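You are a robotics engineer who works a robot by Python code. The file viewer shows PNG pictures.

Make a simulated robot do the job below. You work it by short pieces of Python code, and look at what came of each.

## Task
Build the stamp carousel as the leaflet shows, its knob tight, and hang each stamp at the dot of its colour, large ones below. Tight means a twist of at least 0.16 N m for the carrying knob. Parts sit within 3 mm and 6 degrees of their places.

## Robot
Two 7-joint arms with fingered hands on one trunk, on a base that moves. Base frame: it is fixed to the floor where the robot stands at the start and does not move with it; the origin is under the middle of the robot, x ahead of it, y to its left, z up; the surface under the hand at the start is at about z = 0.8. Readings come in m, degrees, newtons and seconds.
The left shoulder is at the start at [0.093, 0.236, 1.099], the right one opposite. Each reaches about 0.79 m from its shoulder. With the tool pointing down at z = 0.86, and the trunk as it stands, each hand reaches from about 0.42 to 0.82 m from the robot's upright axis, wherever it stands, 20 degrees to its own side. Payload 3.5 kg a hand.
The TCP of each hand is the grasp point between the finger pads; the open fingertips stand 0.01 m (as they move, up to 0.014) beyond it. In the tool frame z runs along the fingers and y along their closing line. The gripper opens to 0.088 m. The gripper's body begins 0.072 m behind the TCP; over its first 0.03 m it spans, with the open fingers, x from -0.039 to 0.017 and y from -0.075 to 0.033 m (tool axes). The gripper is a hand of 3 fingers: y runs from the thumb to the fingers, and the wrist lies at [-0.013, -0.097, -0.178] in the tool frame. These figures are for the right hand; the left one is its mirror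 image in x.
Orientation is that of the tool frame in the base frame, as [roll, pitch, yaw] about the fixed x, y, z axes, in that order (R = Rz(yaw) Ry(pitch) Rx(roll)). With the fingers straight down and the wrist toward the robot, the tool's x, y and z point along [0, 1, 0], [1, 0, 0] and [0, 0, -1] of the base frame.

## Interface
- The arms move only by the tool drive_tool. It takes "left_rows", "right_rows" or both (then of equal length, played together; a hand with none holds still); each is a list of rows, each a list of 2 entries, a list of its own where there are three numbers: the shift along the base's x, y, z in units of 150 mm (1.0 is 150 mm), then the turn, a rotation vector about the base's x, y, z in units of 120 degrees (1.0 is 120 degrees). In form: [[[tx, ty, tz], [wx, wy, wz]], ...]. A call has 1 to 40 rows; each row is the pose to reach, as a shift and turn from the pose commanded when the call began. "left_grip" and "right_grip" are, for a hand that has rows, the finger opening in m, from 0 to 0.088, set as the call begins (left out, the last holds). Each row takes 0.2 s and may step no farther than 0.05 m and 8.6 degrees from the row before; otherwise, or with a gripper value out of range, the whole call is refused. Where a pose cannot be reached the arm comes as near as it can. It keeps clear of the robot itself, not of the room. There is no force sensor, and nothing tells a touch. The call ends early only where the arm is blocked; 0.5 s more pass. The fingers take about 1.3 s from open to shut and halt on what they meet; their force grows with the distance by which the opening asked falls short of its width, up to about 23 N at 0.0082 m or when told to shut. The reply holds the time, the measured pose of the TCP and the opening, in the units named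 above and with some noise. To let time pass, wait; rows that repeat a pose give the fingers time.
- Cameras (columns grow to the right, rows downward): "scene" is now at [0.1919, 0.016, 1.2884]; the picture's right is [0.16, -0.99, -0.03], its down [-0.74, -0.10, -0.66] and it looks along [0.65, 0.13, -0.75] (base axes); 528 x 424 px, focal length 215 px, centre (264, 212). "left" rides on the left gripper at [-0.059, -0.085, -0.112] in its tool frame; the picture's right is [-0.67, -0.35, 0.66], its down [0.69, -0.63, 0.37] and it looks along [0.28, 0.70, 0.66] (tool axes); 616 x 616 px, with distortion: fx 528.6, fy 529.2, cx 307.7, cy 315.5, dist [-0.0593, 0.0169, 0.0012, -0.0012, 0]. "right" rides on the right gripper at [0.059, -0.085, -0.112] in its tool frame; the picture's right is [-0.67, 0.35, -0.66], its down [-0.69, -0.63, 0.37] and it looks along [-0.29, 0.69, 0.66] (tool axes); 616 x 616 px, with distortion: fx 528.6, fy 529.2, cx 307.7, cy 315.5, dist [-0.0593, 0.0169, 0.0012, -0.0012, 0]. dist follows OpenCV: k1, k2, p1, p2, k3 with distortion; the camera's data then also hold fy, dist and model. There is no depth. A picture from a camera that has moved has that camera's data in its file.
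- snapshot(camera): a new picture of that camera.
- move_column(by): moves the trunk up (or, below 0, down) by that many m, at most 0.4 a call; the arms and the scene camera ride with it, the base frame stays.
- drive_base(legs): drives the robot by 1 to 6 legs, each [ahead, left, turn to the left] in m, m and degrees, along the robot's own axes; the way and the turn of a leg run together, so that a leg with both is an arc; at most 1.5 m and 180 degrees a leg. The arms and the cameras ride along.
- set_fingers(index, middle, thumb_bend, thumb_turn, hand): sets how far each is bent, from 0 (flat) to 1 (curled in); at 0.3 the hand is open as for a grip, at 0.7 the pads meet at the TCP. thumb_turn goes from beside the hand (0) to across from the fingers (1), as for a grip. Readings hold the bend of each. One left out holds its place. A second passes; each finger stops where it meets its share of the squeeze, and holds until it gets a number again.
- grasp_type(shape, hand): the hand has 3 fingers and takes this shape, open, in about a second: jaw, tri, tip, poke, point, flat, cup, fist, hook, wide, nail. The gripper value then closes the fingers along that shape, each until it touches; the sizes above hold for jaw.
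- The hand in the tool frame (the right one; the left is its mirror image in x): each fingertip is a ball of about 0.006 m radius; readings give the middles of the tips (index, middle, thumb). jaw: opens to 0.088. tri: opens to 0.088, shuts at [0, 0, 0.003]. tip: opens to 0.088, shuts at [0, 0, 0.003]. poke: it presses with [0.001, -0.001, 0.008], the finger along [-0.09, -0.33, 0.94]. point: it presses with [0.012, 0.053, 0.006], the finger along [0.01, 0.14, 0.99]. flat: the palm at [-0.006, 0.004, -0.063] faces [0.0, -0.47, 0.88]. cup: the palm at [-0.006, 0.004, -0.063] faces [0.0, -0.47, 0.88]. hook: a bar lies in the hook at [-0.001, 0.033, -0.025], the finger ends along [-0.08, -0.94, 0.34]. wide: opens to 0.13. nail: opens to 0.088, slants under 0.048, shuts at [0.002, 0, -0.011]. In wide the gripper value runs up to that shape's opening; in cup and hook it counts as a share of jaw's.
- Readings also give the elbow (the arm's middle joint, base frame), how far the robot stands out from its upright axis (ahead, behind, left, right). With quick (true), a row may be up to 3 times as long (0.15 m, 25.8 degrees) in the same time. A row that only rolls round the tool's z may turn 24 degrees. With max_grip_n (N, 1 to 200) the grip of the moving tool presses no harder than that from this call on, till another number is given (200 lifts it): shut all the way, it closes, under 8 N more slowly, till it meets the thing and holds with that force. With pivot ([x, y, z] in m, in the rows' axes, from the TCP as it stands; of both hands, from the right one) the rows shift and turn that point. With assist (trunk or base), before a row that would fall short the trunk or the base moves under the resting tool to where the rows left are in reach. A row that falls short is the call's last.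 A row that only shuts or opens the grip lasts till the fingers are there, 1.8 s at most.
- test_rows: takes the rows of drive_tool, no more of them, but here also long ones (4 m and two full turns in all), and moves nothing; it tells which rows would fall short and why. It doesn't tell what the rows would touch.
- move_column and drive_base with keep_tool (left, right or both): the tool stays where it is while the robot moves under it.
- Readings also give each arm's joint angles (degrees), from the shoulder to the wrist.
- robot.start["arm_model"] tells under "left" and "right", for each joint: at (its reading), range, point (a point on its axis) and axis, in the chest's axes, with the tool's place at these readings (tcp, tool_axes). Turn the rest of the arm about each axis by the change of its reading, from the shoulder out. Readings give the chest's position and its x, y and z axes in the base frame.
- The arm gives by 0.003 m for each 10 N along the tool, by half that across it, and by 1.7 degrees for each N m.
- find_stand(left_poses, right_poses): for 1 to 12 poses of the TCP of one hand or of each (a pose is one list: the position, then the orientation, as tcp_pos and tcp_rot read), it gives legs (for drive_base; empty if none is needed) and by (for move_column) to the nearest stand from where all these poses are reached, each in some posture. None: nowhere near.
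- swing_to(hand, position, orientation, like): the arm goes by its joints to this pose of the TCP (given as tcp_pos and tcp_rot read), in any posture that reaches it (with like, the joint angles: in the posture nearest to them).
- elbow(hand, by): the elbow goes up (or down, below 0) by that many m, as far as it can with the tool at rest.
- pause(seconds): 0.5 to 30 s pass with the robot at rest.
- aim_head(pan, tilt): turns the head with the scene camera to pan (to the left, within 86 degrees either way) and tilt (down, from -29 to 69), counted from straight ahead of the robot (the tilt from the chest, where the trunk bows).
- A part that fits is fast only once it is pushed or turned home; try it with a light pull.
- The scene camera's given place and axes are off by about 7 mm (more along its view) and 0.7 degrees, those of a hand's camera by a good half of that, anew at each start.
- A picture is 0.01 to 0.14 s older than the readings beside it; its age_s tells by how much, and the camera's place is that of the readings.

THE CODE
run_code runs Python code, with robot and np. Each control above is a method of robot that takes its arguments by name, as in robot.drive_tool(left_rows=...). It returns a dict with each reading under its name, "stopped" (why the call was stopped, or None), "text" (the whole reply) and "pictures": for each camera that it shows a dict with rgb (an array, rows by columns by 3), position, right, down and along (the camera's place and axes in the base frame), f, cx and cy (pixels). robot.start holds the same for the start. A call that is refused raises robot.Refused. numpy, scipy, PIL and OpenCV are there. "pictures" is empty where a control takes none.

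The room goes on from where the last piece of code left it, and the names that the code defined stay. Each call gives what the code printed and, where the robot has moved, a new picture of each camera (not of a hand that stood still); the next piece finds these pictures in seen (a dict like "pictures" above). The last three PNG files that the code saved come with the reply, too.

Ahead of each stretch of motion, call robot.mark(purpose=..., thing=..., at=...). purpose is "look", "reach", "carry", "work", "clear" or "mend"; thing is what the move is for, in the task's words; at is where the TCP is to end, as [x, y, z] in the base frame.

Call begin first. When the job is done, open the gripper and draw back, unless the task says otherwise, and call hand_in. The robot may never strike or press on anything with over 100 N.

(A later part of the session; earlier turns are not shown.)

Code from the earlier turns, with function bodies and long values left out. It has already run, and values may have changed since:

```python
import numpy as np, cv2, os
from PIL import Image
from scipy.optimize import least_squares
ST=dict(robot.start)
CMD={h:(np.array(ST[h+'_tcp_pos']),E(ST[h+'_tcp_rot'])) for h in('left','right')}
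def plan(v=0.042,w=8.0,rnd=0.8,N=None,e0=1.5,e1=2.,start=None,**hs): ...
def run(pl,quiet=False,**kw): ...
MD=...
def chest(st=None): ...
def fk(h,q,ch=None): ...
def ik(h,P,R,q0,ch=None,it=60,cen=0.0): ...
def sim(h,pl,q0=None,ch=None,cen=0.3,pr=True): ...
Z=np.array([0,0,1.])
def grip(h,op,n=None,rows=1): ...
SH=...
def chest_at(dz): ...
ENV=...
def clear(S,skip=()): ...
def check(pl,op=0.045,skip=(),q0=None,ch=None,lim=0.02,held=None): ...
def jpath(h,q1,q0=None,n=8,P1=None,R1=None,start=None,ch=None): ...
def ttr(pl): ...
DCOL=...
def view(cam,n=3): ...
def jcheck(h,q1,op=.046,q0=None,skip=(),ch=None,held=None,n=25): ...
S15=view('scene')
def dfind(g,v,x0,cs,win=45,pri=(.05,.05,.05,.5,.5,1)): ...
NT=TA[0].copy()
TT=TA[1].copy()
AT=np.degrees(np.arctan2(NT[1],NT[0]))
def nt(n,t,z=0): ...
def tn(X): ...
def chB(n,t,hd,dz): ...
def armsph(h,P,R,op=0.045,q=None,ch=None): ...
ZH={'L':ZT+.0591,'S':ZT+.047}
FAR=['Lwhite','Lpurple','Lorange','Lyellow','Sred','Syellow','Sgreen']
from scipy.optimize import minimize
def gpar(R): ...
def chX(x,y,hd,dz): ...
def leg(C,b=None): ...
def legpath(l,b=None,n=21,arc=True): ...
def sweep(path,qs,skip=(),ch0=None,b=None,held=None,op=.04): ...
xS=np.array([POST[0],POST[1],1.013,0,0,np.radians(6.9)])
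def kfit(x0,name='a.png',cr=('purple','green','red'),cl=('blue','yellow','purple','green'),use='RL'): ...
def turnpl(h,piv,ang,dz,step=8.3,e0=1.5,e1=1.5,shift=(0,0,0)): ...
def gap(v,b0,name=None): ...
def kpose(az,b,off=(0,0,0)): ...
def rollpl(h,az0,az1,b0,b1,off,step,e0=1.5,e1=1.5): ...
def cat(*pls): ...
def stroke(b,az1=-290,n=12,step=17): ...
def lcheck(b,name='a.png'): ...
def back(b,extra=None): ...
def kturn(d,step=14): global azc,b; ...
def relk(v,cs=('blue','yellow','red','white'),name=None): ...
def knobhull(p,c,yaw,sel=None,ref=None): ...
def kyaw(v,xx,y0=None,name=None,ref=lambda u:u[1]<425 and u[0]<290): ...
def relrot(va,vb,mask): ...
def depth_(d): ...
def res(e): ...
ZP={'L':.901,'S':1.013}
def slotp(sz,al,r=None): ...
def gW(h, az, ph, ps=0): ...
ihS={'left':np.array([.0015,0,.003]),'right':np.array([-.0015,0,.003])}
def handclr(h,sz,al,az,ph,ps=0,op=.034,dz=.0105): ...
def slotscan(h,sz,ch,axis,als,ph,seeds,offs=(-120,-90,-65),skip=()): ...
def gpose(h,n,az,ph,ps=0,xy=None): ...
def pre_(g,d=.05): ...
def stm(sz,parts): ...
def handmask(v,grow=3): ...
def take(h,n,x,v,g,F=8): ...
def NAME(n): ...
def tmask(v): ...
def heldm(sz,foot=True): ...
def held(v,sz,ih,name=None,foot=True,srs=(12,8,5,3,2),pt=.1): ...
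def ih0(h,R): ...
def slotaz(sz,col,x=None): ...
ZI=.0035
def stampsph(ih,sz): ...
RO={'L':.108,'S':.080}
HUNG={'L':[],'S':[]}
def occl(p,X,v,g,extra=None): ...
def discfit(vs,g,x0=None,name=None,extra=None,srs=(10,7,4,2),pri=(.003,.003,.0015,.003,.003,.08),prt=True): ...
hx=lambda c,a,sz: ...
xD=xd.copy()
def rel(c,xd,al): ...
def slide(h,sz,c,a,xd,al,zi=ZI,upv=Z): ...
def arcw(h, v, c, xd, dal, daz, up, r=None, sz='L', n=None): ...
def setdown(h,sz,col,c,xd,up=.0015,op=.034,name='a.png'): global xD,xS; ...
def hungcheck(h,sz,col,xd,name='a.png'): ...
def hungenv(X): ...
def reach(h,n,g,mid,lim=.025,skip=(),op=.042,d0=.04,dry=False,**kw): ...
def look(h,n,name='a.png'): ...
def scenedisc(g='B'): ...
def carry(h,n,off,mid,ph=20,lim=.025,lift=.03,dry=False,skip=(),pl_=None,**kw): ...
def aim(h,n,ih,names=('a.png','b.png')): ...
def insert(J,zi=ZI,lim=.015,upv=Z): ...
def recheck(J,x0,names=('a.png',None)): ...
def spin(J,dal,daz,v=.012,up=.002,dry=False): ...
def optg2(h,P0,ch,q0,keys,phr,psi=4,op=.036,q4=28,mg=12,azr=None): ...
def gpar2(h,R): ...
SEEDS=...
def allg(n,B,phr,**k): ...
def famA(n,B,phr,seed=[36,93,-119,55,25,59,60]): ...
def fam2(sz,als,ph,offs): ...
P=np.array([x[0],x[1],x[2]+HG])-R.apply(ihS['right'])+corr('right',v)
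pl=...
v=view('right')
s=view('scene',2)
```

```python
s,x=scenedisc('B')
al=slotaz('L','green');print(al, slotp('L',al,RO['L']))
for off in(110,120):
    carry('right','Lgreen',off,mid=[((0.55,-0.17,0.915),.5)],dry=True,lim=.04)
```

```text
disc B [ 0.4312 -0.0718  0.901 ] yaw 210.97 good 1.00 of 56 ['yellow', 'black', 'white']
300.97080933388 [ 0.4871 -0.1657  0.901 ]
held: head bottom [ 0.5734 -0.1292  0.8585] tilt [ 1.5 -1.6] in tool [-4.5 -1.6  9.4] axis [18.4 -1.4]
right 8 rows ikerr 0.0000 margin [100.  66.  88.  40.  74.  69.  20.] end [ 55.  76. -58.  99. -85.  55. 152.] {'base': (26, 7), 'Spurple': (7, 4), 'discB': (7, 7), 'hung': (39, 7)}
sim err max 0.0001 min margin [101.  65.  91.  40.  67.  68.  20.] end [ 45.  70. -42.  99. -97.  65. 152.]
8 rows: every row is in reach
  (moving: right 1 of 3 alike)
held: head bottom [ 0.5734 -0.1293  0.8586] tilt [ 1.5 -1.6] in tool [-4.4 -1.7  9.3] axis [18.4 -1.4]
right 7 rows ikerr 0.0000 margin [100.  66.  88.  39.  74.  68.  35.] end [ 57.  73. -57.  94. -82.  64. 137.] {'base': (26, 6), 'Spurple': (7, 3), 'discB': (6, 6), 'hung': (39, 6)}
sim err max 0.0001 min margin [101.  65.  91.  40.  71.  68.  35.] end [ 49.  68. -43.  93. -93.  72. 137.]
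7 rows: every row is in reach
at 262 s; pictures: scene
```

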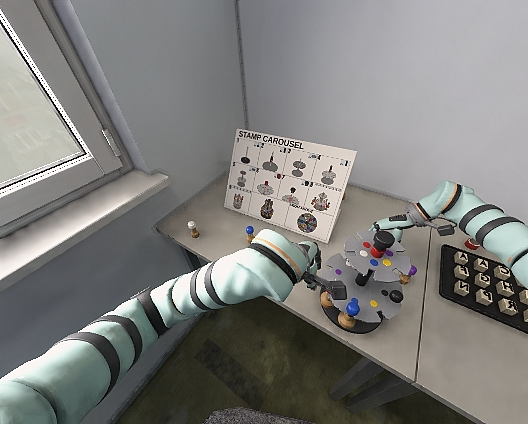

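```python
for off,m,lf in((115,(0.545,-0.155,0.925),.04),(115,(0.54,-0.15,0.93),.045)):
    carry('right','Lgreen',off,mid=[(m,.5)],dry=True,lim=.04,lift=lf)
v=view('left')
s=view('scene',2);s['e']=S15['e']
x0=xS.copy()
best=None
for yw in range(0,360,15):
    x0[5]=np.radians(yw)
    try:
        x,cs=dfind('S',s,x0,['blue','yellow','red'],win=6,pri=(.002,.002,.001,.01,.01,1))
        if len(cs)==3: print(yw,cs,np.degrees(x[5]).round(1))
    except Exception as e: pass
```

```text
held: head bottom [ 0.5734 -0.1292  0.8585] tilt [ 1.5 -1.6] in tool [-4.5 -1.6  9.4] axis [18.4 -1.4]
right 8 rows ikerr 0.0000 margin [99. 65. 87. 39. 74. 68. 28.] end [ 57.  75. -58.  97. -82.  59. 144.] {'base': (26, 7), 'Spurple': (14, 4), 'discB': (7, 7), 'hung': (39, 7)}
sim err max 0.0001 min margin [101.  65.  91.  39.  70.  67.  28.] end [ 47.  69. -42.  96. -94.  69. 144.]
8 rows: every row is in reach
  (moving: right 1 of 3 alike)
held: head bottom [ 0.5735 -0.1292  0.8586] tilt [ 1.6 -1.5] in tool [-4.5 -1.6  9.3] axis [18.4 -1.3]
right 8 rows ikerr 0.0000 margin [99. 65. 87. 39. 74. 68. 28.] end [ 57.  75. -58.  97. -82.  58. 144.] {'base': (26, 7), 'Spurple': (18, 4), 'discB': (7, 7), 'hung': (39, 7)}
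sim err max 0.0001 min margin [100.  65.  91.  39.  70.  67.  28.] end [ 47.  69. -42.  96. -94.  68. 144.]
8 rows: every row is in reach
  (moving: left 2 of 3 alike)
150 ['blue', 'yellow', 'red'] 166.5
165 ['blue', 'yellow', 'red'] 166.5
180 ['blue', 'yellow', 'red'] 166.6
at 262 s; pictures: scene
```

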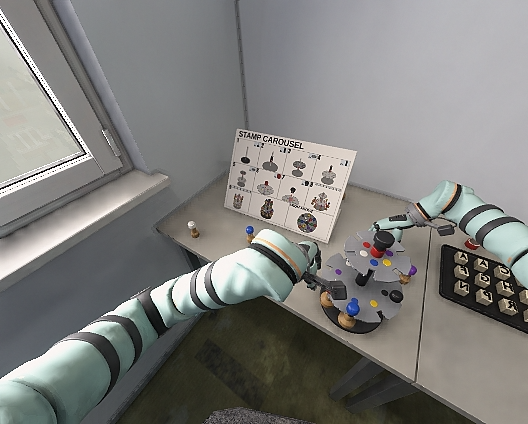

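```python
xS[5]=np.radians(166.5)
J=carry('right','Lgreen',115,mid=[((0.54,-0.15,0.93),.5)],lift=.045)
```

```text
(moving: right 1 of 3 alike)
held: head bottom [ 0.5735 -0.1292  0.8585] tilt [ 1.5 -1.6] in tool [-4.5 -1.6  9.3] axis [18.4 -1.4]
right 8 rows ikerr 0.0000 margin [99. 65. 87. 39. 74. 68. 28.] end [ 57.  75. -58.  97. -82.  59. 144.] {'Spurple': (18, 4), 'discB': (7, 7)}
sim err max 0.0001 min margin [100.  65.  91.  39.  70.  67.  28.] end [ 47.  69. -42.  96. -94.  69. 144.]
8 rows: every row is in reach
8 rows
right [ 0.4853 -0.1646  0.9144] [-178.7, -18.5, 145.6] open 0.0197 err mm [-1.7 -1.1 -0.3] deg [ 0.17 -0.03  0.06] q [46.3, 70.0, -42.0, 97.2, -93.9, 68.0, 144.5] elb [0.2552, -0.4471, 1.101]
t 264.2 chest [-0.0165, 0.0119, 1.1684] [ 0.982  0.145 -0.121] base [-0.0245, 0.0086, 8.2]
held: head bottom [ 0.4869 -0.1654  0.902 ] tilt [ 1.9 -1. ] in tool [-5.1 -0.5 11. ] axis [16.4 -1.1]
disc B [ 0.4313 -0.0713  0.9005] yaw 211.18 good 0.96 of 105 ['black', 'green', 'orange', 'white', 'red']
al 301.2 radial 109.3 tang -1.1 up 1.5
at 264 s; pictures: scene, right, a.png, b.png
```

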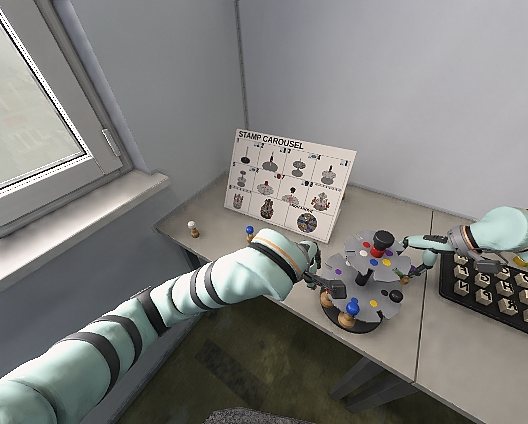

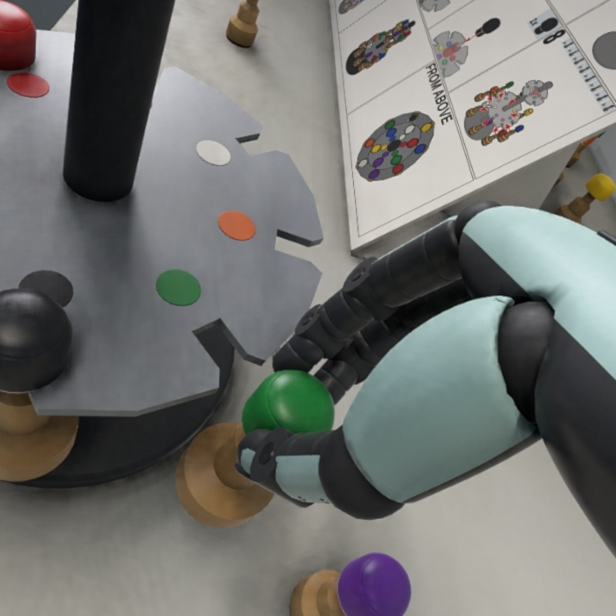

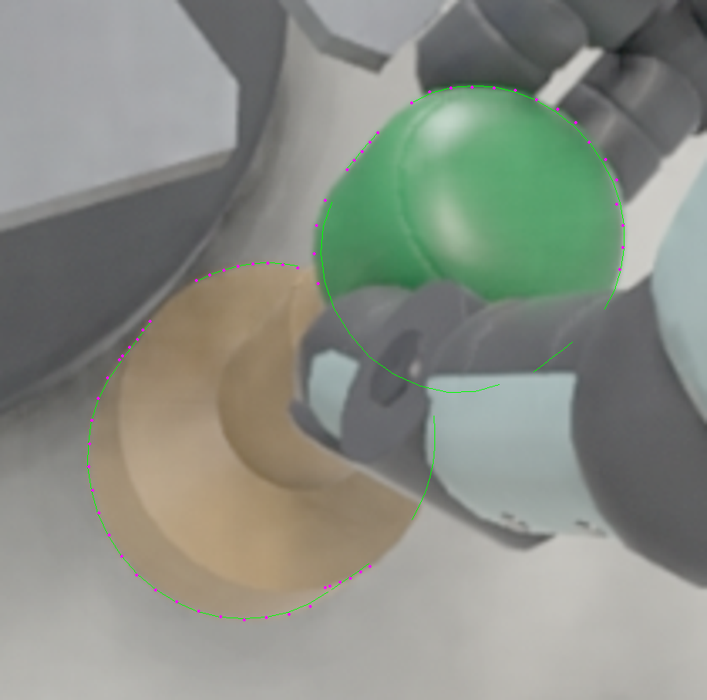

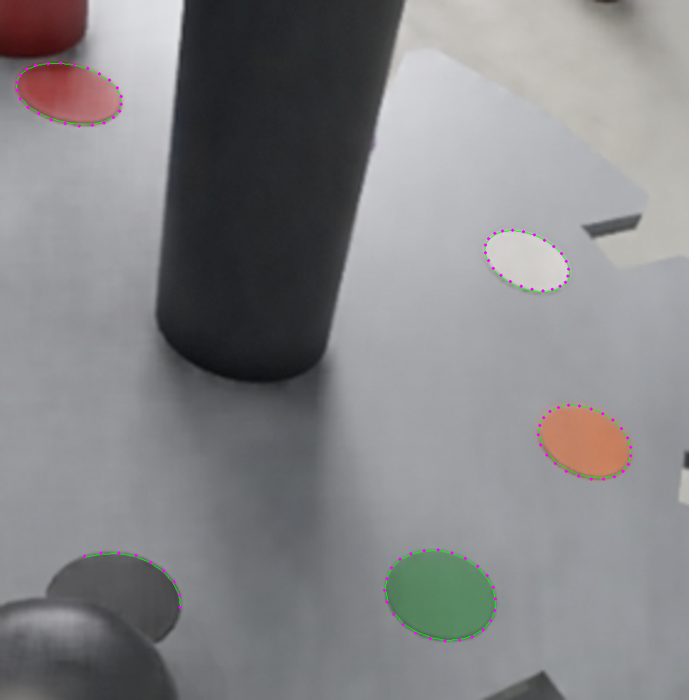

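```python
J=insert(J);print(J['ok'])
if J['ok']: spin(J,28,24,up=.003,dry=True)
```

```text
right 6 rows ikerr 0.0000 margin [113.  77. 102.  41.  65.  97.  18.] end [ 48.  69. -45. 103. -99.  64. 154.] {'discS': (13, 5)}
6 rows: every row is in reach
6 rows
right [ 0.4683 -0.1335  0.9167] [-178.7, -16.6, 145.7] open 0.0197 err mm [-1.3 -0.4  0. ] deg [0.06 0.28 0.16] q [45.9, 68.5, -41.7, 104.2, -101.4, 66.0, 154.2] elb [0.2554, -0.4418, 1.0931]
t 265.6 chest [-0.017, 0.0108, 1.1676] [ 0.982  0.145 -0.12 ] base [-0.0245, 0.0086, 8.2]
held: head bottom [ 0.468  -0.135   0.9049] tilt [0.2 0.1] in tool [-4.2 -1.5 10.4] axis [16.4 -1.1]
disc B [ 0.4308 -0.0712  0.9013] yaw 211.05 good 0.98 of 115 ['yellow', 'black', 'green', 'orange', 'white', 'red', 'blue']
al 301.0 radial 73.7 tang -0.4 up 2.5
True
right 6 rows ikerr 0.0000 margin [107.  80.  91.  42.  63.  84.  21.] end [ 63.  59. -56.  84. -89.  80. 118.] {'discB': (4, 0), 'discS': (13, 0)}
sim err max 0.0001 min margin [110.  80.  97.  42.  63.  81.  21.] end [ 60.  57. -50.  84. -94.  83. 118.]
6 rows: every row is in reach
at 266 s; pictures: scene, right, a.png
```

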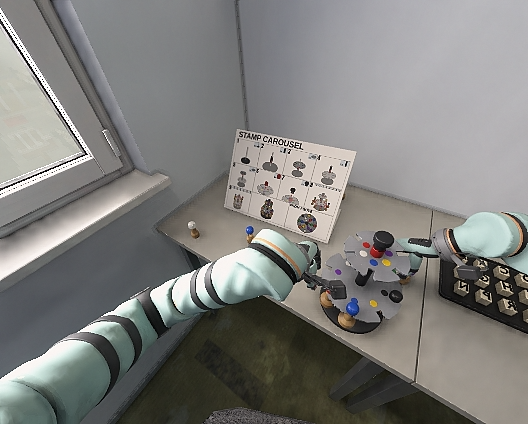

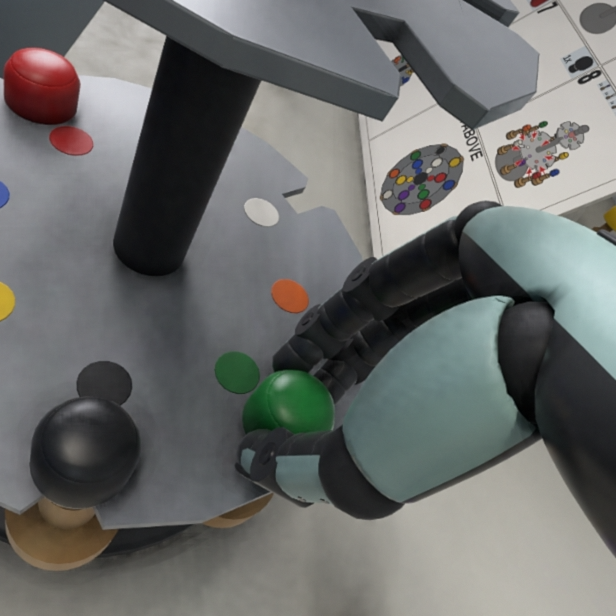

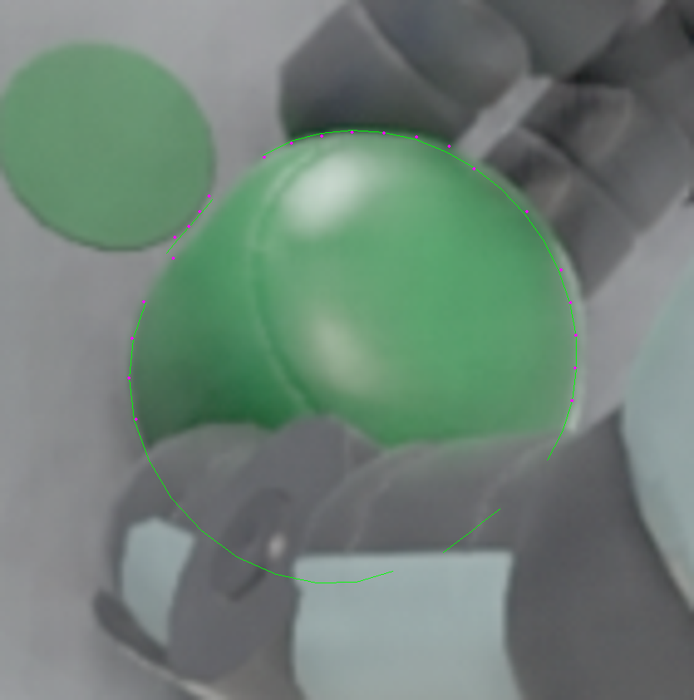

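```python
J2=spin(J,28,24,up=.003);print(J2['ok'])
if J2['ok']:
    J=J2;x,xd,v=setdown('right','L','green',J['c'],J['xd'],up=.003,op=.034,name='b.png')
```

```text
right 6 rows ikerr 0.0000 margin [107.  80.  91.  42.  63.  84.  21.] end [ 63.  59. -56.  84. -89.  80. 118.] {'discB': (4, 0), 'discS': (13, 0)}
sim err max 0.0001 min margin [110.  80.  97.  42.  63.  81.  21.] end [ 60.  57. -50.  84. -94.  83. 118.]
6 rows: every row is in reach
6 rows
right [ 0.4957 -0.1085  0.9182] [-178.6, -16.5, 169.3] open 0.0194 err mm [0.5 0.3 1. ] deg [-0.17  0.2  -0.21] q [59.4, 58.1, -50.1, 84.8, -94.3, 83.3, 118.9] elb [0.3075, -0.3872, 1.0972]
t 267.2 chest [-0.0166, 0.0111, 1.1676] [ 0.982  0.145 -0.121] base [-0.0245, 0.0086, 8.2]
  (moving: right 1 of 3 alike)
held: head bottom [ 0.4943 -0.1127  0.9099] tilt [0.3 0.1] in tool [-3.2 -4.2  6.7] axis [16.2 -1.1]
disc B [ 0.4305 -0.0713  0.901 ] yaw 238.43 good 0.93 of 120 ['black', 'green', 'orange', 'white', 'red']
al 328.4 radial 75.9 tang 1.3 up 3.8
True
t 269.0 opening 0.0334 [[0.0047, 0.0216, 0.003], [-0.0098, 0.0225, 0.0036], [0.0001, -0.0243, 0.0016]] None
disc B [ 0.4308 -0.0724  0.9001] yaw 238.52 good 0.98 of 103 ['black', 'green', 'orange', 'white', 'red']
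al 328.5 radial 74.2 tang -0.5 up 1.3
at 269 s; pictures: scene, right, a.png, b.png
```

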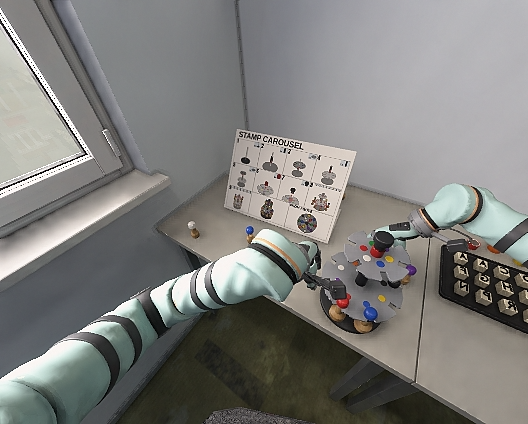

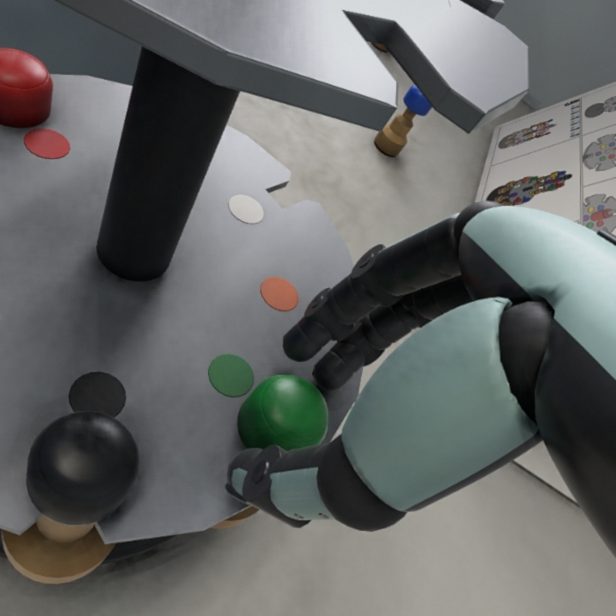

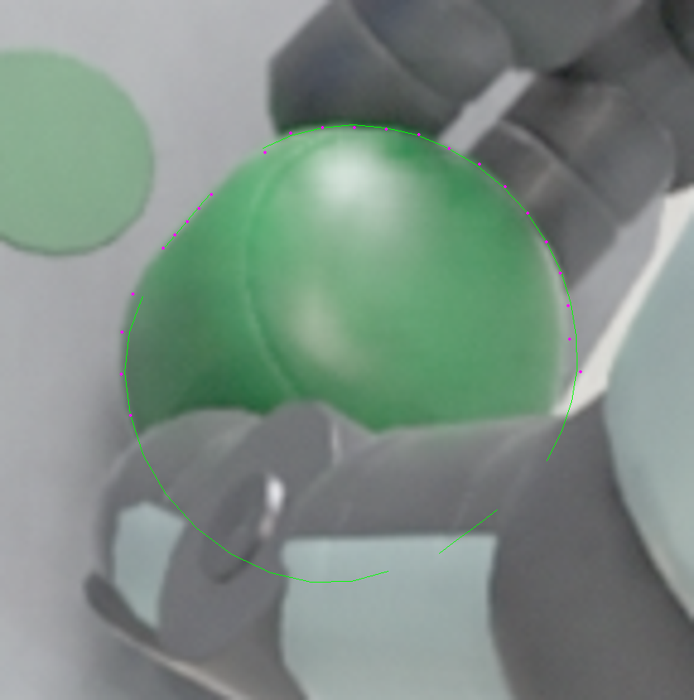

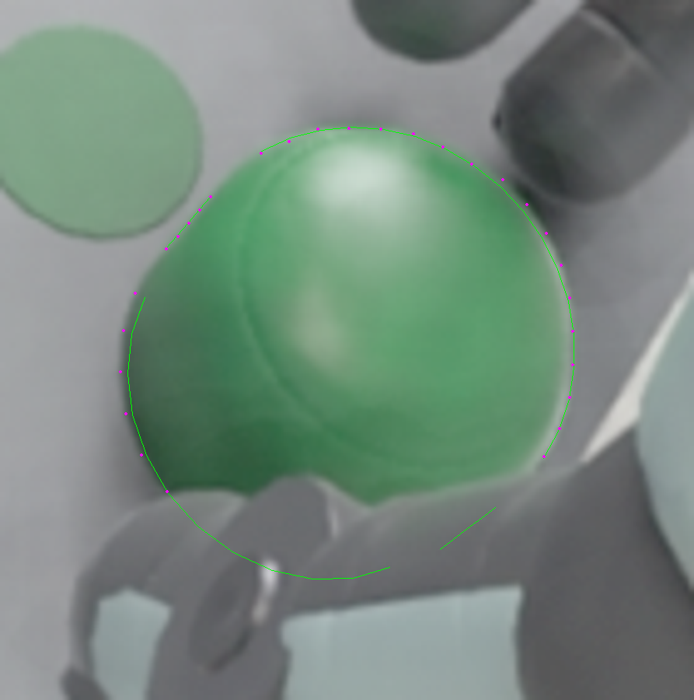

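```python
print(ST['stands out'],ST['trunk travel left (down, up)'],ST['chest position'],ST['chest axes'])
print(chest_at(.07),chest_at(.12))
Bxy=nt(.11,.39);C=(Bxy[0],Bxy[1],-74+AT);print(C,leg(C))
for h in CMD: print(h,CMD[h][0],gpar(CMD[h][1]),ST[h+'_joint angles'])
print(MD['left']['rg'])
```

```text
[0.57, 0.242, 0.345, 0.515] [-0.244, 0.21] [-0.0166, 0.011, 1.1676] [[0.9821, 0.1448, -0.1208], [-0.1458, 0.9893, 0.0009], [0.1196, 0.0167, 0.9927]]
(array([0.0117, 0.    , 1.1671]), array([[ 0.9913,  0.    ,  0.1318],
       [ 0.    ,  1.    ,  0.    ],
       [-0.1318,  0.    ,  0.9913]])) (array([-0.0052,  0.    ,  1.2186]), array([[ 0.997,  0.   ,  0.077],
       [ 0.   ,  1.   ,  0.   ],
       [-0.077,  0.   ,  0.997]]))
(np.float64(0.2035332037184428), np.float64(0.35039154525203214), np.float64(-88.4)) ([-0.05162993437002987, 0.4610208121797987, -96.60000000000001], array([0.2745, 0.3058]))
left [0.3743 0.0355 0.9715] [ 17.1538 -17.5914   1.046 ] [49.2, 16.8, -42.7, 127.3, 69.1, -132.5, 120.0]
right [ 0.4942 -0.1082  0.9164] [94.3056 16.3355 -1.1388] [59.1, 58.1, -50.1, 85.1, -94.4, 83.0, 119.3]
[[ -66.  170.]
 [ -23.  147.]
 [-147.  147.]
 [   2.  144.]
 [-164.  164.]
 [-164.  164.]
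 [-172.  172.]]
at 269 s; pictures: none, as the robot has not moved
```

```python
print(FAR,SEEDS)
for B in((.11,.39,-74,.12),(.09,.39,-74,.12)):
  print(B)
  for n,phr in(('Lyellow',(12,20)),('Lorange',(12,20)),('Lwhite',(12,20)),('Lpurple',(-25,-18)),('Lpurple',(12,20)),('Sred',(-12,4)),('Syellow',(-4,4)),('Sgreen',(-4,4))):
    r=famA(n,B,phr)
    print(n,None if r is None else (round(r[0]*1e3),r[1].round(0),gpar2('left',r[2]).round(0),r[3]))
```

```text
['Lwhite', 'Lpurple', 'Lorange', 'Lyellow', 'Sred', 'Syellow', 'Sgreen'] [[36, 96, -119, 59, 25, 59, 70], [31, 88, -70, 62, 150, -36, -42], [52, 99, -132, 67, 125, -37, 104], [52, 99, -132, 67, -55, 37, -76], [45, 95, -125, 70, -10, 30, 140]]
(0.11, 0.39, -74, 0.12)
Lyellow (33, array([   4.,   96., -104.,   50.,   44.,   67.,   65.]), array([-59.,  12.,  -4.]), 'leaf')
Lorange (42, array([  40.,   98., -121.,   58.,   20.,   65.,   56.]), array([-91.,  12.,  -4.]), 'strut')
Lwhite (32, array([  66.,   82., -135.,   49.,   19.,   51.,   86.]), array([-84.,  12.,  -4.]), 'leaf')
Lpurple (36, array([  52.,   90., -124.,   49.,   24.,   54.,   20.]), array([-124.,  -22.,   -4.]), 'strut')
Lpurple (24, array([  69.,   95., -135.,   70.,   81.,    4.,   83.]), array([-29.,  12.,  -1.]), 'leaf')
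Sred (25, array([  65.,   80., -135.,   47.,   24.,   29.,   81.]), array([-83., -11.,  -4.]), 'leaf')
Syellow (38, array([  59.,   90., -135.,   55.,   13.,   66.,   29.]), array([-126.,   -4.,   -4.]), 'strut')
Sgreen (37, array([  28.,   97., -117.,   55.,   39.,   54.,   46.]), array([-82.,  -4.,  -4.]), 'leaf')
(0.09, 0.39, -74, 0.12)
Lyellow (22, array([ -3.,  97., -92.,  51.,  45.,  56.,  77.]), array([-47.,  12.,  -4.]), 'leaf')
Lorange (31, array([  38.,   94., -121.,   50.,   21.,   69.,   59.]), array([-88.,  12.,  -4.]), 'strut')
Lwhite (20, array([  65.,   83., -131.,   50.,   20.,   40.,   99.]), array([-71.,  12.,  -4.]), 'leaf')
Lpurple (29, array([  57.,   86., -133.,   46.,   31.,   48.,   37.]), array([-107.,  -18.,   -4.]), 'leaf')
Lpurple (22, array([  66.,   91., -135.,   61.,   20.,   10.,  146.]), array([-27.,  12.,  -4.]), 'wall')
Sred (11, array([  63.,   77., -135.,   39.,   15.,   27.,  107.]), array([-68.,  -9.,  -4.]), 'leaf')
Syellow (26, array([  54.,   88., -131.,   48.,   14.,   68.,   34.]), array([-121.,   -4.,   -4.]), 'leaf')
Sgreen (25, array([  25.,   94., -114.,   48.,   38.,   54.,   54.]), array([-78.,  -4.,  -4.]), 'leaf')
at 269 s; pictures: none, as the robot has not moved
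```

```python
B=(.11,.39,-74,.12);chb=chB(*B)
r=famA('Lyellow',B,(12,20));qg=r[1];Rg=r[2];Pg=fk('left',qg,chb)[0]
q=qg.copy()
for dz in np.arange(.03,.37,.03):
    q,e=ik('left',Pg+Z*dz,Rg,q,chb);c=clear(armsph('left',Pg+Z*dz,Rg,.04,q,chb));print(round(dz,2),q.round(0),round(e,4),{k:round(d*1e3) for k,d in c.items() if d<.06})
# withdrawal
pR,RR=CMD['right'];pL,RL=CMD['left']
wR=[(pR-RR.apply(Z)*.04,RR,.55),((.515,-.17,1.0),gW('right',75,16)),((.43,-.27,1.07),gW('right',55,10)),((.33,-.29,1.08),gW('right',50,5))]
wL=[((.355,.10,1.04),gW('left',-5,12)),((.35,.16,1.12),gW('left',-10,5,20))]
pl=plan(right=wR,left=wL);check(pl,op=.034,lim=.04);QR=sim('right',pl,cen=0)[0];QL=sim('left',pl,cen=0)[0];ttr(pl)
```

```text
0.03 [   5.  101. -104.   55.   42.   68.   65.] 0.0 {'wall': 33, 'leaf': 49, 'strut': 52, 'Sgreen': 40, 'Lyellow': 17}
0.06 [   6.  106. -104.   58.   40.   69.   66.] 0.0 {'wall': 33, 'leaf': 44, 'strut': 58, 'Lyellow': 44}
0.09 [   6.  110. -104.   60.   37.   70.   67.] 0.0 {'wall': 33, 'leaf': 52}
0.12 [   6.  114. -104.   62.   35.   72.   69.] 0.0 {'wall': 33}
0.15 [   6.  118. -104.   63.   32.   74.   70.] 0.0 {'wall': 33}
0.18 [   6.  121. -103.   63.   29.   76.   72.] 0.0 {'wall': 33}
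0.21 [   5.  124. -103.   62.   27.   80.   73.] 0.0 {'wall': 33}
0.24 [   5.  127. -103.   61.   24.   83.   75.] 0.0 {'wall': 33}
0.27 [   4.  129. -103.   59.   22.   88.   76.] 0.0 {'wall': 33}
0.3 [   3.  130. -103.   56.   19.   93.   77.] 0.0 {'wall': 33}
0.33 [   3.  131. -104.   51.   17.   98.   78.] 0.0 {'wall': 33}
0.36 [   3.  131. -106.   46.   15.  105.   78.] 0.0001 {'wall': 33}
right 12 rows ikerr 0.0000 margin [103.   9.  91.  11.  71.  79.  40.] end [ 54. 138. -56. 133. -42.  48. 122.] {'discB': (10, 0), 'discS': (13, 1), 'hung': (1, 0)}
left 12 rows ikerr 0.0101 margin [89. 44. 95.  0. 51.  0. 46.] end [  57.   27.  -13.  144.  113. -164.  121.] {}
sim err max 0.0001 min margin [94.  5. 97. 11. 70. 75. 39.] end [ 43. 142. -50. 133. -29.  45. 113.]
sim err max 0.0101 min margin [111.  40. 105.   0.  51.   0.  47.] end [  57.   27.  -13.  144.  113. -164.  121.]
12 rows: left hand would fall short: row 10, 11, 12 (row 10: joint 4, 6 at its end (1 is at the shoulder); short by 0.008 m and 2.0 degrees; another posture of the arm reaches the last pose; with assist the robot looks for a place from which the rows are in reach)
at 269 s; pictures: scene
```

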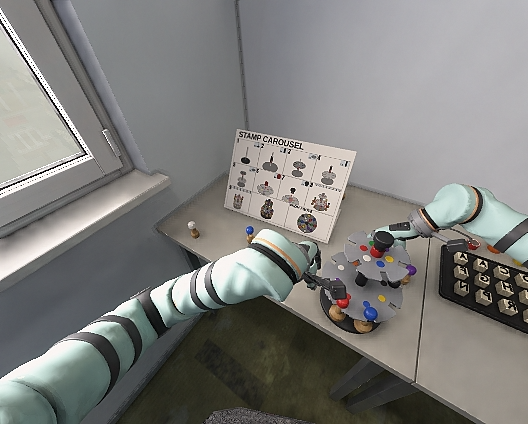

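```python
print(robot.start['left_joint angles'],robot.start['right_joint angles'],robot.start['right_tcp_pos'])
def fkp(h,q,ch=None):
    p,Rm,pts,_=fk(h,q,ch);print(q,'tcp',p.round(3),'z',Rm[:,2].round(2),'elb',pts[3].round(2),'wr',pts[5].round(2))
for q in([55,25,-45,130,65,-100,115],[50,28,-45,130,65,-95,110],[45,30,-50,132,60,-90,110],[50,35,-50,130,60,-100,110]): fkp('left',q)
for q in([30,58,-40,115,-94,83,119],[20,50,-30,120,-94,70,119],[25,55,-35,125,-94,60,119],[15,45,-25,125,-94,60,119],[35,65,-45,120,-94,70,119]): fkp('right',q)
```

```text
[79.9, 92.5, -30.5, 116.0, 122.7, -108.6, 81.3] [125.6, 64.8, -73.0, 119.3, -126.7, 108.8, -131.8] [0.4572, -0.0925, 1.1195]
[55, 25, -45, 130, 65, -100, 115] tcp [ 0.357 -0.013  1.019] z [-0.02 -0.59 -0.81] elb [0.23 0.35 1.  ] wr [0.27 0.11 1.15]
[50, 28, -45, 130, 65, -95, 110] tcp [0.352 0.003 0.989] z [-0.08 -0.59 -0.8 ] elb [0.21 0.37 0.98] wr [0.27 0.13 1.12]
[45, 30, -50, 132, 60, -90, 110] tcp [0.324 0.002 0.95 ] z [-0.13 -0.6  -0.79] elb [0.18 0.38 0.97] wr [0.25 0.13 1.09]
[50, 35, -50, 130, 60, -100, 110] tcp [0.373 0.061 0.945] z [ 0.03 -0.39 -0.92] elb [0.2 0.4 1. ] wr [0.27 0.15 1.1 ]
[30, 58, -40, 115, -94, 83, 119] tcp [ 0.278 -0.089  0.869] z [-0.52  0.1  -0.85] elb [ 0.22 -0.43  1.01] wr [ 0.39 -0.2   1.  ]
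[20, 50, -30, 120, -94, 70, 119] tcp [ 0.285 -0.035  0.891] z [-0.36  0.41 -0.84] elb [ 0.18 -0.42  0.97] wr [ 0.36 -0.19  0.99]
[25, 55, -35, 125, -94, 60, 119] tcp [ 0.292 -0.024  0.905] z [-0.19  0.42 -0.89] elb [ 0.2  -0.43  1.  ] wr [ 0.35 -0.18  1.02]
[15, 45, -25, 125, -94, 60, 119] tcp [ 0.294 -0.006  0.925] z [-0.2   0.6  -0.77] elb [ 0.16 -0.41  0.95] wr [ 0.34 -0.19  1.  ]
[35, 65, -45, 120, -94, 70, 119] tcp [ 0.304 -0.092  0.872] z [-0.29  0.1  -0.95] elb [ 0.23 -0.45  1.05] wr [ 0.38 -0.2   1.02]
at 269 s; pictures: none, as the robot has not moved
```

```python
def near(h,Pt,q0,mg=20,ch=None,wt=(1,1,1,1,.6,.6,.6)):
    rg=MD[h]['rg'];q0=np.array(q0,float)
    s=least_squares(lambda q:np.r_[(fk(h,q,ch)[0]-Pt)*3000,(q-q0)*np.array(wt)],np.clip(q0,rg[:,0]+mg+.1,rg[:,1]-mg-.1),bounds=(rg[:,0]+mg,rg[:,1]-mg));return s.x.round(1)
qR0=np.array(ST['right_joint angles']);qL0=np.array(ST['left_joint angles'])
for Pt in((.38,-.25,1.03),(.40,-.25,1.0),(.33,-.28,1.0)): fkp('right',near('right',np.array(Pt),qR0))
for Pt in((.40,.10,1.12),(.42,.12,1.14),(.45,.12,1.14)): fkp('left',near('left',np.array(Pt),qL0,mg=15))
```

```text
[ 57.2  80.6 -49.3  89.6 -84.5 121.9 120.2] tcp [ 0.38  -0.249  1.03 ] z [-0.81 -0.   -0.58] elb [ 0.25 -0.46  1.17] wr [ 0.51 -0.34  1.15]
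[ 56.9  78.6 -50.1  88.  -87.7 116.  120.1] tcp [ 0.4  -0.25  1.  ] z [-0.75 -0.02 -0.66] elb [ 0.25 -0.46  1.16] wr [ 0.52 -0.34  1.14]
[ 51.8  83.7 -54.5  93.3 -86.6 127.3 119.2] tcp [ 0.33  -0.279  0.999] z [-0.92 -0.07 -0.39] elb [ 0.23 -0.47  1.16] wr [ 0.49 -0.36  1.1 ]
[  64.    27.8  -22.5  129.    95.4 -136.1  114.8] tcp [0.401 0.099 1.12 ] z [ 0.13 -0.32 -0.94] elb [0.26 0.37 1.05] wr [0.28 0.18 1.27]
[  65.9   27.9  -22.5  129.    90.1 -141.1  114.1] tcp [0.421 0.12  1.14 ] z [ 0.28 -0.23 -0.93] elb [0.26 0.36 1.06] wr [0.28 0.17 1.28]
[  63.2   19.2  -32.9  129.    57.2 -147.5  118.2] tcp [0.45 0.12 1.14] z [ 0.57 -0.04 -0.82] elb [0.26 0.32 1.03] wr [0.27 0.12 1.23]
at 269 s; pictures: none, as the robot has not moved
```

```python
for q in([35,50,-30,125,-94,20,119],[40,50,-30,120,-100,40,119],[45,55,-35,115,-100,50,119],[35,45,-20,115,-100,50,119],[35,45,-10,115,-100,70,119]): fkp('right',q)
qLt=np.array([65,25,-25,128,85,-132,115.]);fkp('left',qLt)
```

```text
[35, 50, -30, 125, -94, 20, 119] tcp [0.424 0.041 1.072] z [ 0.49  0.74 -0.45] elb [ 0.25 -0.4   1.  ] wr [ 0.37 -0.16  1.09]
[40, 50, -30, 120, -100, 40, 119] tcp [0.433 0.035 1.035] z [ 0.38  0.63 -0.68] elb [ 0.26 -0.39  1.01] wr [ 0.4  -0.15  1.1 ]
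[45, 55, -35, 115, -100, 50, 119] tcp [0.447 0.005 0.993] z [ 0.3   0.45 -0.84] elb [ 0.28 -0.4   1.04] wr [ 0.42 -0.16  1.11]
[35, 45, -20, 115, -100, 50, 119] tcp [0.458 0.007 1.03 ] z [ 0.31  0.63 -0.71] elb [ 0.25 -0.38  0.99] wr [ 0.42 -0.18  1.1 ]
[35, 45, -10, 115, -100, 70, 119] tcp [ 0.44  -0.03   1.053] z [ 0.15  0.59 -0.79] elb [ 0.25 -0.38  0.99] wr [ 0.43 -0.21  1.14]
[  65.   25.  -25.  128.   85. -132.  115.] tcp [0.416 0.08  1.129] z [ 0.22 -0.37 -0.9 ] elb [0.26 0.35 1.05] wr [0.28 0.16 1.26]
at 269 s; pictures: none, as the robot has not moved
```

```python
for q in([20,35,10,120,-100,70,119],[15,30,10,125,-100,75,119],[15,35,15,128,-100,80,119],[25,45,5,122,-100,90,119],[25,55,-5,122,-100,95,119]): fkp('right',q)
qRt=np.array([22,48,2,124,-100,92,119.])
pR,RR=CMD['right'];pL,RL=CMD['left']
p1=(pR-RR.apply(Z)*.04,RR);p2=(np.array([.505,-.175,1.0]),gW('right',80,16));q2=ik('right',*p2,ST['right_joint angles'])[0];print(q2.round(0))
wR=[(*p1,.55),p2]+jpath('right',qRt,q2,n=3,start=p2)
wL=jpath('left',qLt,n=3)
pl=plan(right=wR,left=wL);check(pl,op=.034,lim=.05);QR=sim('right',pl,cen=0)[0];QL=sim('left',pl,cen=0)[0];ttr(pl);fkp('right',QR[-1].round(0));fkp('left',QL[-1].round(0))
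```

```text
[20, 35, 10, 120, -100, 70, 119] tcp [ 0.444 -0.094  1.071] z [ 0.28  0.73 -0.62] elb [ 0.18 -0.37  0.93] wr [ 0.39 -0.29  1.11]
[15, 30, 10, 125, -100, 75, 119] tcp [ 0.396 -0.078  1.054] z [ 0.15  0.78 -0.61] elb [ 0.15 -0.36  0.91] wr [ 0.37 -0.28  1.09]
[15, 35, 15, 128, -100, 80, 119] tcp [ 0.385 -0.106  1.069] z [ 0.19  0.72 -0.67] elb [ 0.16 -0.38  0.93] wr [ 0.36 -0.3   1.12]
[25, 45, 5, 122, -100, 90, 119] tcp [ 0.38  -0.095  1.053] z [-0.01  0.55 -0.84] elb [ 0.21 -0.4   0.97] wr [ 0.39 -0.27  1.15]
[25, 55, -5, 122, -100, 95, 119] tcp [ 0.348 -0.116  1.   ] z [-0.18  0.3  -0.94] elb [ 0.21 -0.44  1.01] wr [ 0.39 -0.26  1.13]
[ 64.  68. -47.  82. -89.  95. 109.]
right 11 rows ikerr 0.0000 margin [103.  60.  92.  19.  71.  77.  54.] end [ 39.  87. -37. 125. -49.  49. 106.] {'knob': (-11, 7), 'collar': (-8, 7), 'discB': (10, 0), 'tubeL2': (7, 7), 'discS': (-11, 7), 'hung': (1, 0)}
left 11 rows ikerr 0.0001 margin [ 89.  43. 100.  16.  82.  35.  48.] end [  81.   48.  -47.  128.   82. -101.  119.] {'discS': (46, 0)}
sim err max 0.0001 min margin [93. 72. 97. 20. 70. 72. 54.] end [ 27.  75. -18. 124. -68.  60. 116.]
sim err max 0.0001 min margin [106.  40. 105.  16.  79.  30.  52.] end [  64.   23.  -24.  127.   85. -134.  115.]
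11 rows: every row is in reach
[ 27.  75. -18. 124. -68.  60. 116.] tcp [ 0.356 -0.101  1.025] z [-0.1   0.47 -0.88] elb [ 0.2  -0.48  1.1 ] wr [ 0.38 -0.27  1.13]
[  64.   23.  -24.  127.   85. -134.  115.] tcp [0.419 0.08  1.125] z [ 0.21 -0.37 -0.91] elb [0.26 0.34 1.04] wr [0.29 0.16 1.26]
at 269 s; pictures: scene
```

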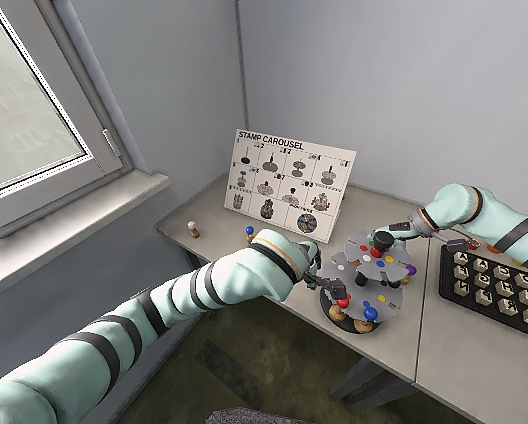

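```python
for Pe,az,ph,ps in(((.33,-.30,.96),70,25,0),((.34,-.30,.97),75,28,0),((.36,-.29,.97),70,25,10)):
    wR=[(*p1,.55),(np.array([.50,-.19,.985]),gW('right',80,18)),(np.array(Pe),gW('right',az,ph,ps))]
    pl=plan(right=wR,left=wL);check(pl,op=.034,lim=.05);QR=sim('right',pl,cen=0)[0];fkp('right',QR[-1].round(0))
```

```text
right 11 rows ikerr 0.0000 margin [101.  38.  92.  32.  71.  75.  54.] end [ 35. 109. -53. 112. -48.  69.  97.] {'discB': (10, 0), 'tubeL2': (46, 0), 'discS': (12, 1), 'hung': (1, 0)}
left 11 rows ikerr 0.0001 margin [ 89.  43. 100.  16.  82.  35.  48.] end [  81.   48.  -47.  128.   82. -101.  119.] {'discS': (46, 0)}
sim err max 0.0001 min margin [80. 38. 97. 33. 70. 71. 54.] end [ 14. 109. -31. 111. -49.  70.  98.]
[ 14. 109. -31. 111. -49.  70.  98.] tcp [ 0.332 -0.302  0.961] z [-0.39  0.13 -0.91] elb [ 0.14 -0.5   1.25] wr [ 0.38 -0.42  1.12]
right 11 rows ikerr 0.0000 margin [104.  43.  92.  37.  71.  75.  54.] end [ 41. 104. -55. 107. -55.  81.  96.] {'discB': (10, 0), 'tubeL2': (46, 0), 'discS': (12, 1), 'hung': (1, 0)}
left 11 rows ikerr 0.0001 margin [ 89.  43. 100.  16.  82.  35.  48.] end [  81.   48.  -47.  128.   82. -101.  119.] {'discS': (46, 0)}
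sim err max 0.0001 min margin [90. 45. 97. 38. 70. 70. 54.] end [ 24. 102. -35. 106. -58.  83.  98.]
[ 24. 102. -35. 106. -58.  83.  98.] tcp [ 0.34  -0.299  0.97 ] z [-0.46  0.13 -0.88] elb [ 0.15 -0.5   1.22] wr [ 0.41 -0.42  1.12]
right 10 rows ikerr 0.0000 margin [96. 42. 92. 39. 71. 76. 54.] end [ 30. 105. -47. 105. -42.  73.  88.] {'discB': (10, 0), 'tubeL2': (46, 0), 'discS': (12, 1), 'hung': (1, 0)}
left 10 rows ikerr 0.0001 margin [ 90.  43. 101.  16.  82.  35.  48.] end [  80.   47.  -46.  128.   82. -102.  119.] {'discS': (46, 0)}
sim err max 0.0001 min margin [78. 46. 97. 40. 70. 71. 54.] end [ 12. 101. -24. 104. -47.  75.  92.]
[ 12. 101. -24. 104. -47.  75.  92.] tcp [ 0.364 -0.29   0.974] z [-0.32  0.3  -0.9 ] elb [ 0.14 -0.51  1.21] wr [ 0.4  -0.43  1.11]
at 269 s; pictures: none, as the robot has not moved
```

```python
wR=[(*p1,.55),(np.array([.50,-.19,.98]),gW('right',80,18)),(np.array([.39,-.27,.97]),gW('right',75,25))]
pl=plan(right=wR,left=wL);check(pl,op=.034,lim=.05);QR=sim('right',pl,cen=0)[0];QL=sim('left',pl,cen=0)[0];fkp('right',QR[-1].round(0))
l,d=leg(C);path=legpath(l)
ch0=chX(*ST['robot x, y, heading'],.12)
sweep(path,{'left':QL[-1],'right':QR[-1]},ch0=ch0)
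print([tuple(tn(np.array([a,b,0]))[:2].round(3)) for a,b,c in path[::4]])
qa=np.array([5,127,-103,59,22,88,76.])
Ps=jcheck('left',qa,q0=QL[-1],ch=chb);print(Ps[::2].round(2))
```

```text
right 9 rows ikerr 0.0000 margin [105.  52.  92.  43.  71.  75.  54.] end [ 48.  95. -53. 101. -63.  82. 104.] {'discB': (10, 0), 'tubeL2': (46, 0), 'discS': (12, 1), 'hung': (1, 0)}
left 9 rows ikerr 0.0001 margin [ 91.  43. 102.  16.  82.  35.  49.] end [  79.   46.  -45.  128.   82. -103.  119.] {'discS': (46, 0)}
sim err max 0.0001 min margin [102.  56.  97.  43.  70.  71.  54.] end [ 36.  91. -37. 101. -70.  87. 106.]
sim err max 0.0001 min margin [106.  40. 105.  16.  79.  30.  53.] end [  64.   23.  -24.  127.   85. -134.  115.]
[ 36.  91. -37. 101. -70.  87. 106.] tcp [ 0.388 -0.269  0.972] z [-0.41  0.11 -0.9 ] elb [ 0.19 -0.5   1.18] wr [ 0.45 -0.39  1.13]
{'lknob': (71, 20), 'lcollar': (89, 20), 'ldiscS': (67, 20), 'edge': (29, 20), 'sillbody': (74, 20)}
[(np.float64(-0.026), np.float64(0.002)), (np.float64(-0.056), np.float64(0.089)), (np.float64(-0.056), np.float64(0.182)), (np.float64(-0.026), np.float64(0.269)), (np.float64(0.032), np.float64(0.341)), (np.float64(0.11), np.float64(0.39))]
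{'table': (-6, np.float64(0.58)), 'wall': (27, np.float64(0.92)), 'leaf': (-44, np.float64(0.58)), 'base': (31, np.float64(0.46)), 'strut': (-45, np.float64(0.58)), 'knob': (-29, np.float64(0.33)), 'collar': (-14, np.float64(0.33)), 'tubeS': (47, np.float64(0.42)), 'Spurple': (20, np.float64(0.46)), 'Lwhite': (19, np.float64(0.71)), 'Lpurple': (28, np.float64(0.75)), 'discB': (-10, np.float64(0.42)), 'tubeL2': (1, np.float64(0.33)), 'discS': (-36, np.float64(0.33)), 'Syellow': (17, np.float64(0.75)), 'Lorange': (19, np.float64(0.79)), 'hung': (-16, np.float64(0.42))}
[[ 0.22 -0.09  1.2 ]
 [ 0.23 -0.11  1.13]
 [ 0.27 -0.14  1.06]
 [ 0.32 -0.16  0.99]
 [ 0.39 -0.17  0.92]
 [ 0.48 -0.16  0.87]
 [ 0.58 -0.12  0.83]
 [ 0.68 -0.07  0.81]
 [ 0.78 -0.    0.82]
 [ 0.86  0.08  0.86]
 [ 0.92  0.16  0.93]
 [ 0.96  0.23  1.02]
 [ 0.97  0.28  1.12]]
at 269 s; pictures: none, as the robot has not moved
```

```python
rg=MD['left']['rg'];qL0=np.array(ST['left_joint angles'],float)
chN=chest()
def pathP(qa_,qb_,ch,n=11): return np.array([fk('left',qa_+(qb_-qa_)*f,ch)[0] for f in np.linspace(0,1,n)])
def devs(Ps):
    a,b=Ps[0],Ps[-1];u=b-a;f=np.clip((Ps-a)@u/(u@u),0,1);return np.linalg.norm(Ps-a-f[:,None]*u,axis=1)
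def optT(q6max,zmin=1.15,rmax=.66,seed=None):
    def un(x): return np.degrees(x[:7]),np.degrees(x[7:])
    def cost(x):
        T,A=un(x);w=np.array([1,1,1,1,.6,.6,.5]);return (np.linalg.norm((T-qL0)*w)+np.linalg.norm((A-T)*w)+1.5*np.linalg.norm((A-qa)*w+1e-3))/100
    def ine(x):
        T,A=un(x);P1=pathP(qL0,T,chN,7);P2=pathP(T,A,chb);pT,_,pts,_=fk('left',T,chN)
        return np.r_[P2[:,2]-zmin,P2[:,2]-min(P2[0,2],P2[-1,2])+.035,.16-devs(P2),rmax-np.hypot(*(pT[:2]-np.array(ST['robot x, y, heading'][:2]))),P1[1:,2]-P1[0,2]-np.linspace(0,.1,7)[1:],.4-pts[3][1],1.3-P2[-1,2],P2[-1,0]-.85]*10
    def eq(x):
        T,A=un(x);p=fk('left',A,chb)[0];return np.r_[(p-Pg)@TT]*10
    b=[(np.radians(a+15),np.radians(c-15)) for a,c in rg]*2;b[5]=(b[5][0],np.radians(q6max))
    s=minimize(cost,np.radians(np.r_[seed if seed is not None else [80,40,-30,110,70,-30,110],qa]),method='SLSQP',bounds=b,constraints=[{'type':'ineq','fun':ine},{'type':'eq','fun':eq}],options=dict(maxiter=150))
    T,A=un(s.x);print(s.success,round(s.fun,2),ine(s.x).min().round(3));fkp('left',T.round(0),chN);fkp('left',A.round(0),chb);print(pathP(T,A,chb)[:,2].round(2));return T,A
T1,A1=optT(-25);T2,A2_=optT(60)
```

```text
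False 5.72 -0.138
[ 152.   64. -132.  106.   32.  -25.  157.] tcp [0.548 0.185 1.31 ] z [ 0.61 -0.52 -0.61] elb [0.13 0.4  1.42] wr [0.37 0.26 1.36]
[ 109.  132. -105.   72. -149.  149.   67.] tcp [0.898 0.292 1.153] z [ 0.01  0.78 -0.63] elb [0.72 0.4  1.29] wr [0.93 0.21 1.34]
[1.39 1.39 1.37 1.34 1.29 1.25 1.2  1.17 1.15 1.15 1.15]
True 4.26 -0.0
[ 125.   55. -120.   71.  -64.   60.  123.] tcp [0.56  0.312 1.114] z [ 0.08  0.35 -0.93] elb [0.22 0.4  1.34] wr [0.5  0.33 1.31]
[  87.  132. -121.   34.  -15.   75.   88.] tcp [1.059 0.266 1.219] z [ 0.16 -0.43 -0.89] elb [0.71 0.41 1.32] wr [1.   0.42 1.33]
[1.19 1.18 1.18 1.17 1.16 1.16 1.15 1.16 1.17 1.19 1.22]
at 269 s; pictures: none, as the robot has not moved
```

```python
def optT2(zmin=1.15,rmax=.68,qe=qa,seed=[75,40,-25,115,70,-25,110,45,95,-65,85,45,45,95]):
    def un(x): return np.degrees(x[:7]),np.degrees(x[7:])
    w=np.array([1,1,1,1,.6,.6,.5])
    def cost(x):
        T,A=un(x);return (np.linalg.norm((T-qL0)*w)+np.linalg.norm((A-T)*w)+np.linalg.norm((A-qe)*w))/100
    def ine(x):
        T,A=un(x);P1=pathP(qL0,T,chN,7);P2=pathP(T,A,chb,7);P3=pathP(A,qe,chb,9);pT,_,pts,_=fk('left',T,chN)
        return np.r_[P2[:,2]-zmin,P3[:,2]-zmin,P2[:,2]-min(P2[0,2],P2[-1,2])+.03,.15-devs(P2),rmax-np.hypot(*(pT[:2]-np.array(ST['robot x, y, heading'][:2]))),P1[1:,2]-P1[0,2]-np.linspace(0,.1,7)[1:],.4-pts[3][1],.92-P3@NT]*10
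    b=[(np.radians(a+15),np.radians(c-15)) for a,c in rg]*2;b[5]=(b[5][0],np.radians(-25));b[12]=(np.radians(35),b[12][1])
    s=minimize(cost,np.radians(seed),method='SLSQP',bounds=b,constraints=[{'type':'ineq','fun':ine}],options=dict(maxiter=150))
    T,A=un(s.x);print(s.success,round(s.fun,2),ine(s.x).min().round(3));fkp('left',T.round(0),chN);fkp('left',T.round(0),chb);fkp('left',A.round(0),chb);print(pathP(qL0,T,chN,7).round(2),pathP(T,A,chb,5).round(2),pathP(A,qe,chb,7).round(2),sep='\n');return T,A
fkp('left',qa,chb)
qe=np.array([4,131,-103,54,18,95,77.]);fkp('left',qe,chb)
T1,A1=optT2(1.14,qe=qe)
```

```text
[   5.  127. -103.   59.   22.   88.   76.] tcp [0.967 0.283 1.124] z [-0.25 -0.07 -0.97] elb [0.7  0.33 1.38] wr [0.97 0.38 1.3 ]
[   4.  131. -103.   54.   18.   95.   77.] tcp [0.97  0.282 1.185] z [-0.21 -0.06 -0.98] elb [0.69 0.33 1.39] wr [0.97 0.38 1.36]
True 2.45 -0.0
[ 74.  39. -34. 100.  61. -42. 116.] tcp [0.544 0.05  1.273] z [ 0.2  -0.97 -0.11] elb [0.26 0.4  1.12] wr [0.41 0.21 1.27]
[ 74.  39. -34. 100.  61. -42. 116.] tcp [ 0.176 -0.2    1.348] z [-0.99 -0.09 -0.1 ] elb [0.56 0.03 1.18] wr [ 0.35 -0.09  1.34]
[ 43. 112. -67.  72.  34.  62.  95.] tcp [ 0.807 -0.102  1.253] z [-0.67 -0.66 -0.32] elb [0.73 0.3  1.32] wr [0.9  0.08 1.24]
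[[0.37 0.04 0.97]
 [0.4  0.02 0.99]
 [0.43 0.02 1.02]
 [0.47 0.01 1.07]
 [0.5  0.02 1.12]
 [0.53 0.03 1.19]
 [0.54 0.05 1.27]]
[[ 0.18 -0.2   1.35]
 [ 0.33 -0.28  1.29]
 [ 0.51 -0.29  1.24]
 [ 0.68 -0.22  1.22]
 [ 0.81 -0.1   1.25]]
[[ 0.81 -0.1   1.25]
 [ 0.85 -0.05  1.2 ]
 [ 0.89  0.01  1.16]
 [ 0.92  0.08  1.14]
 [ 0.95  0.15  1.14]
 [ 0.96  0.22  1.16]
 [ 0.97  0.28  1.18]]
at 269 s; pictures: none, as the robot has not moved
```

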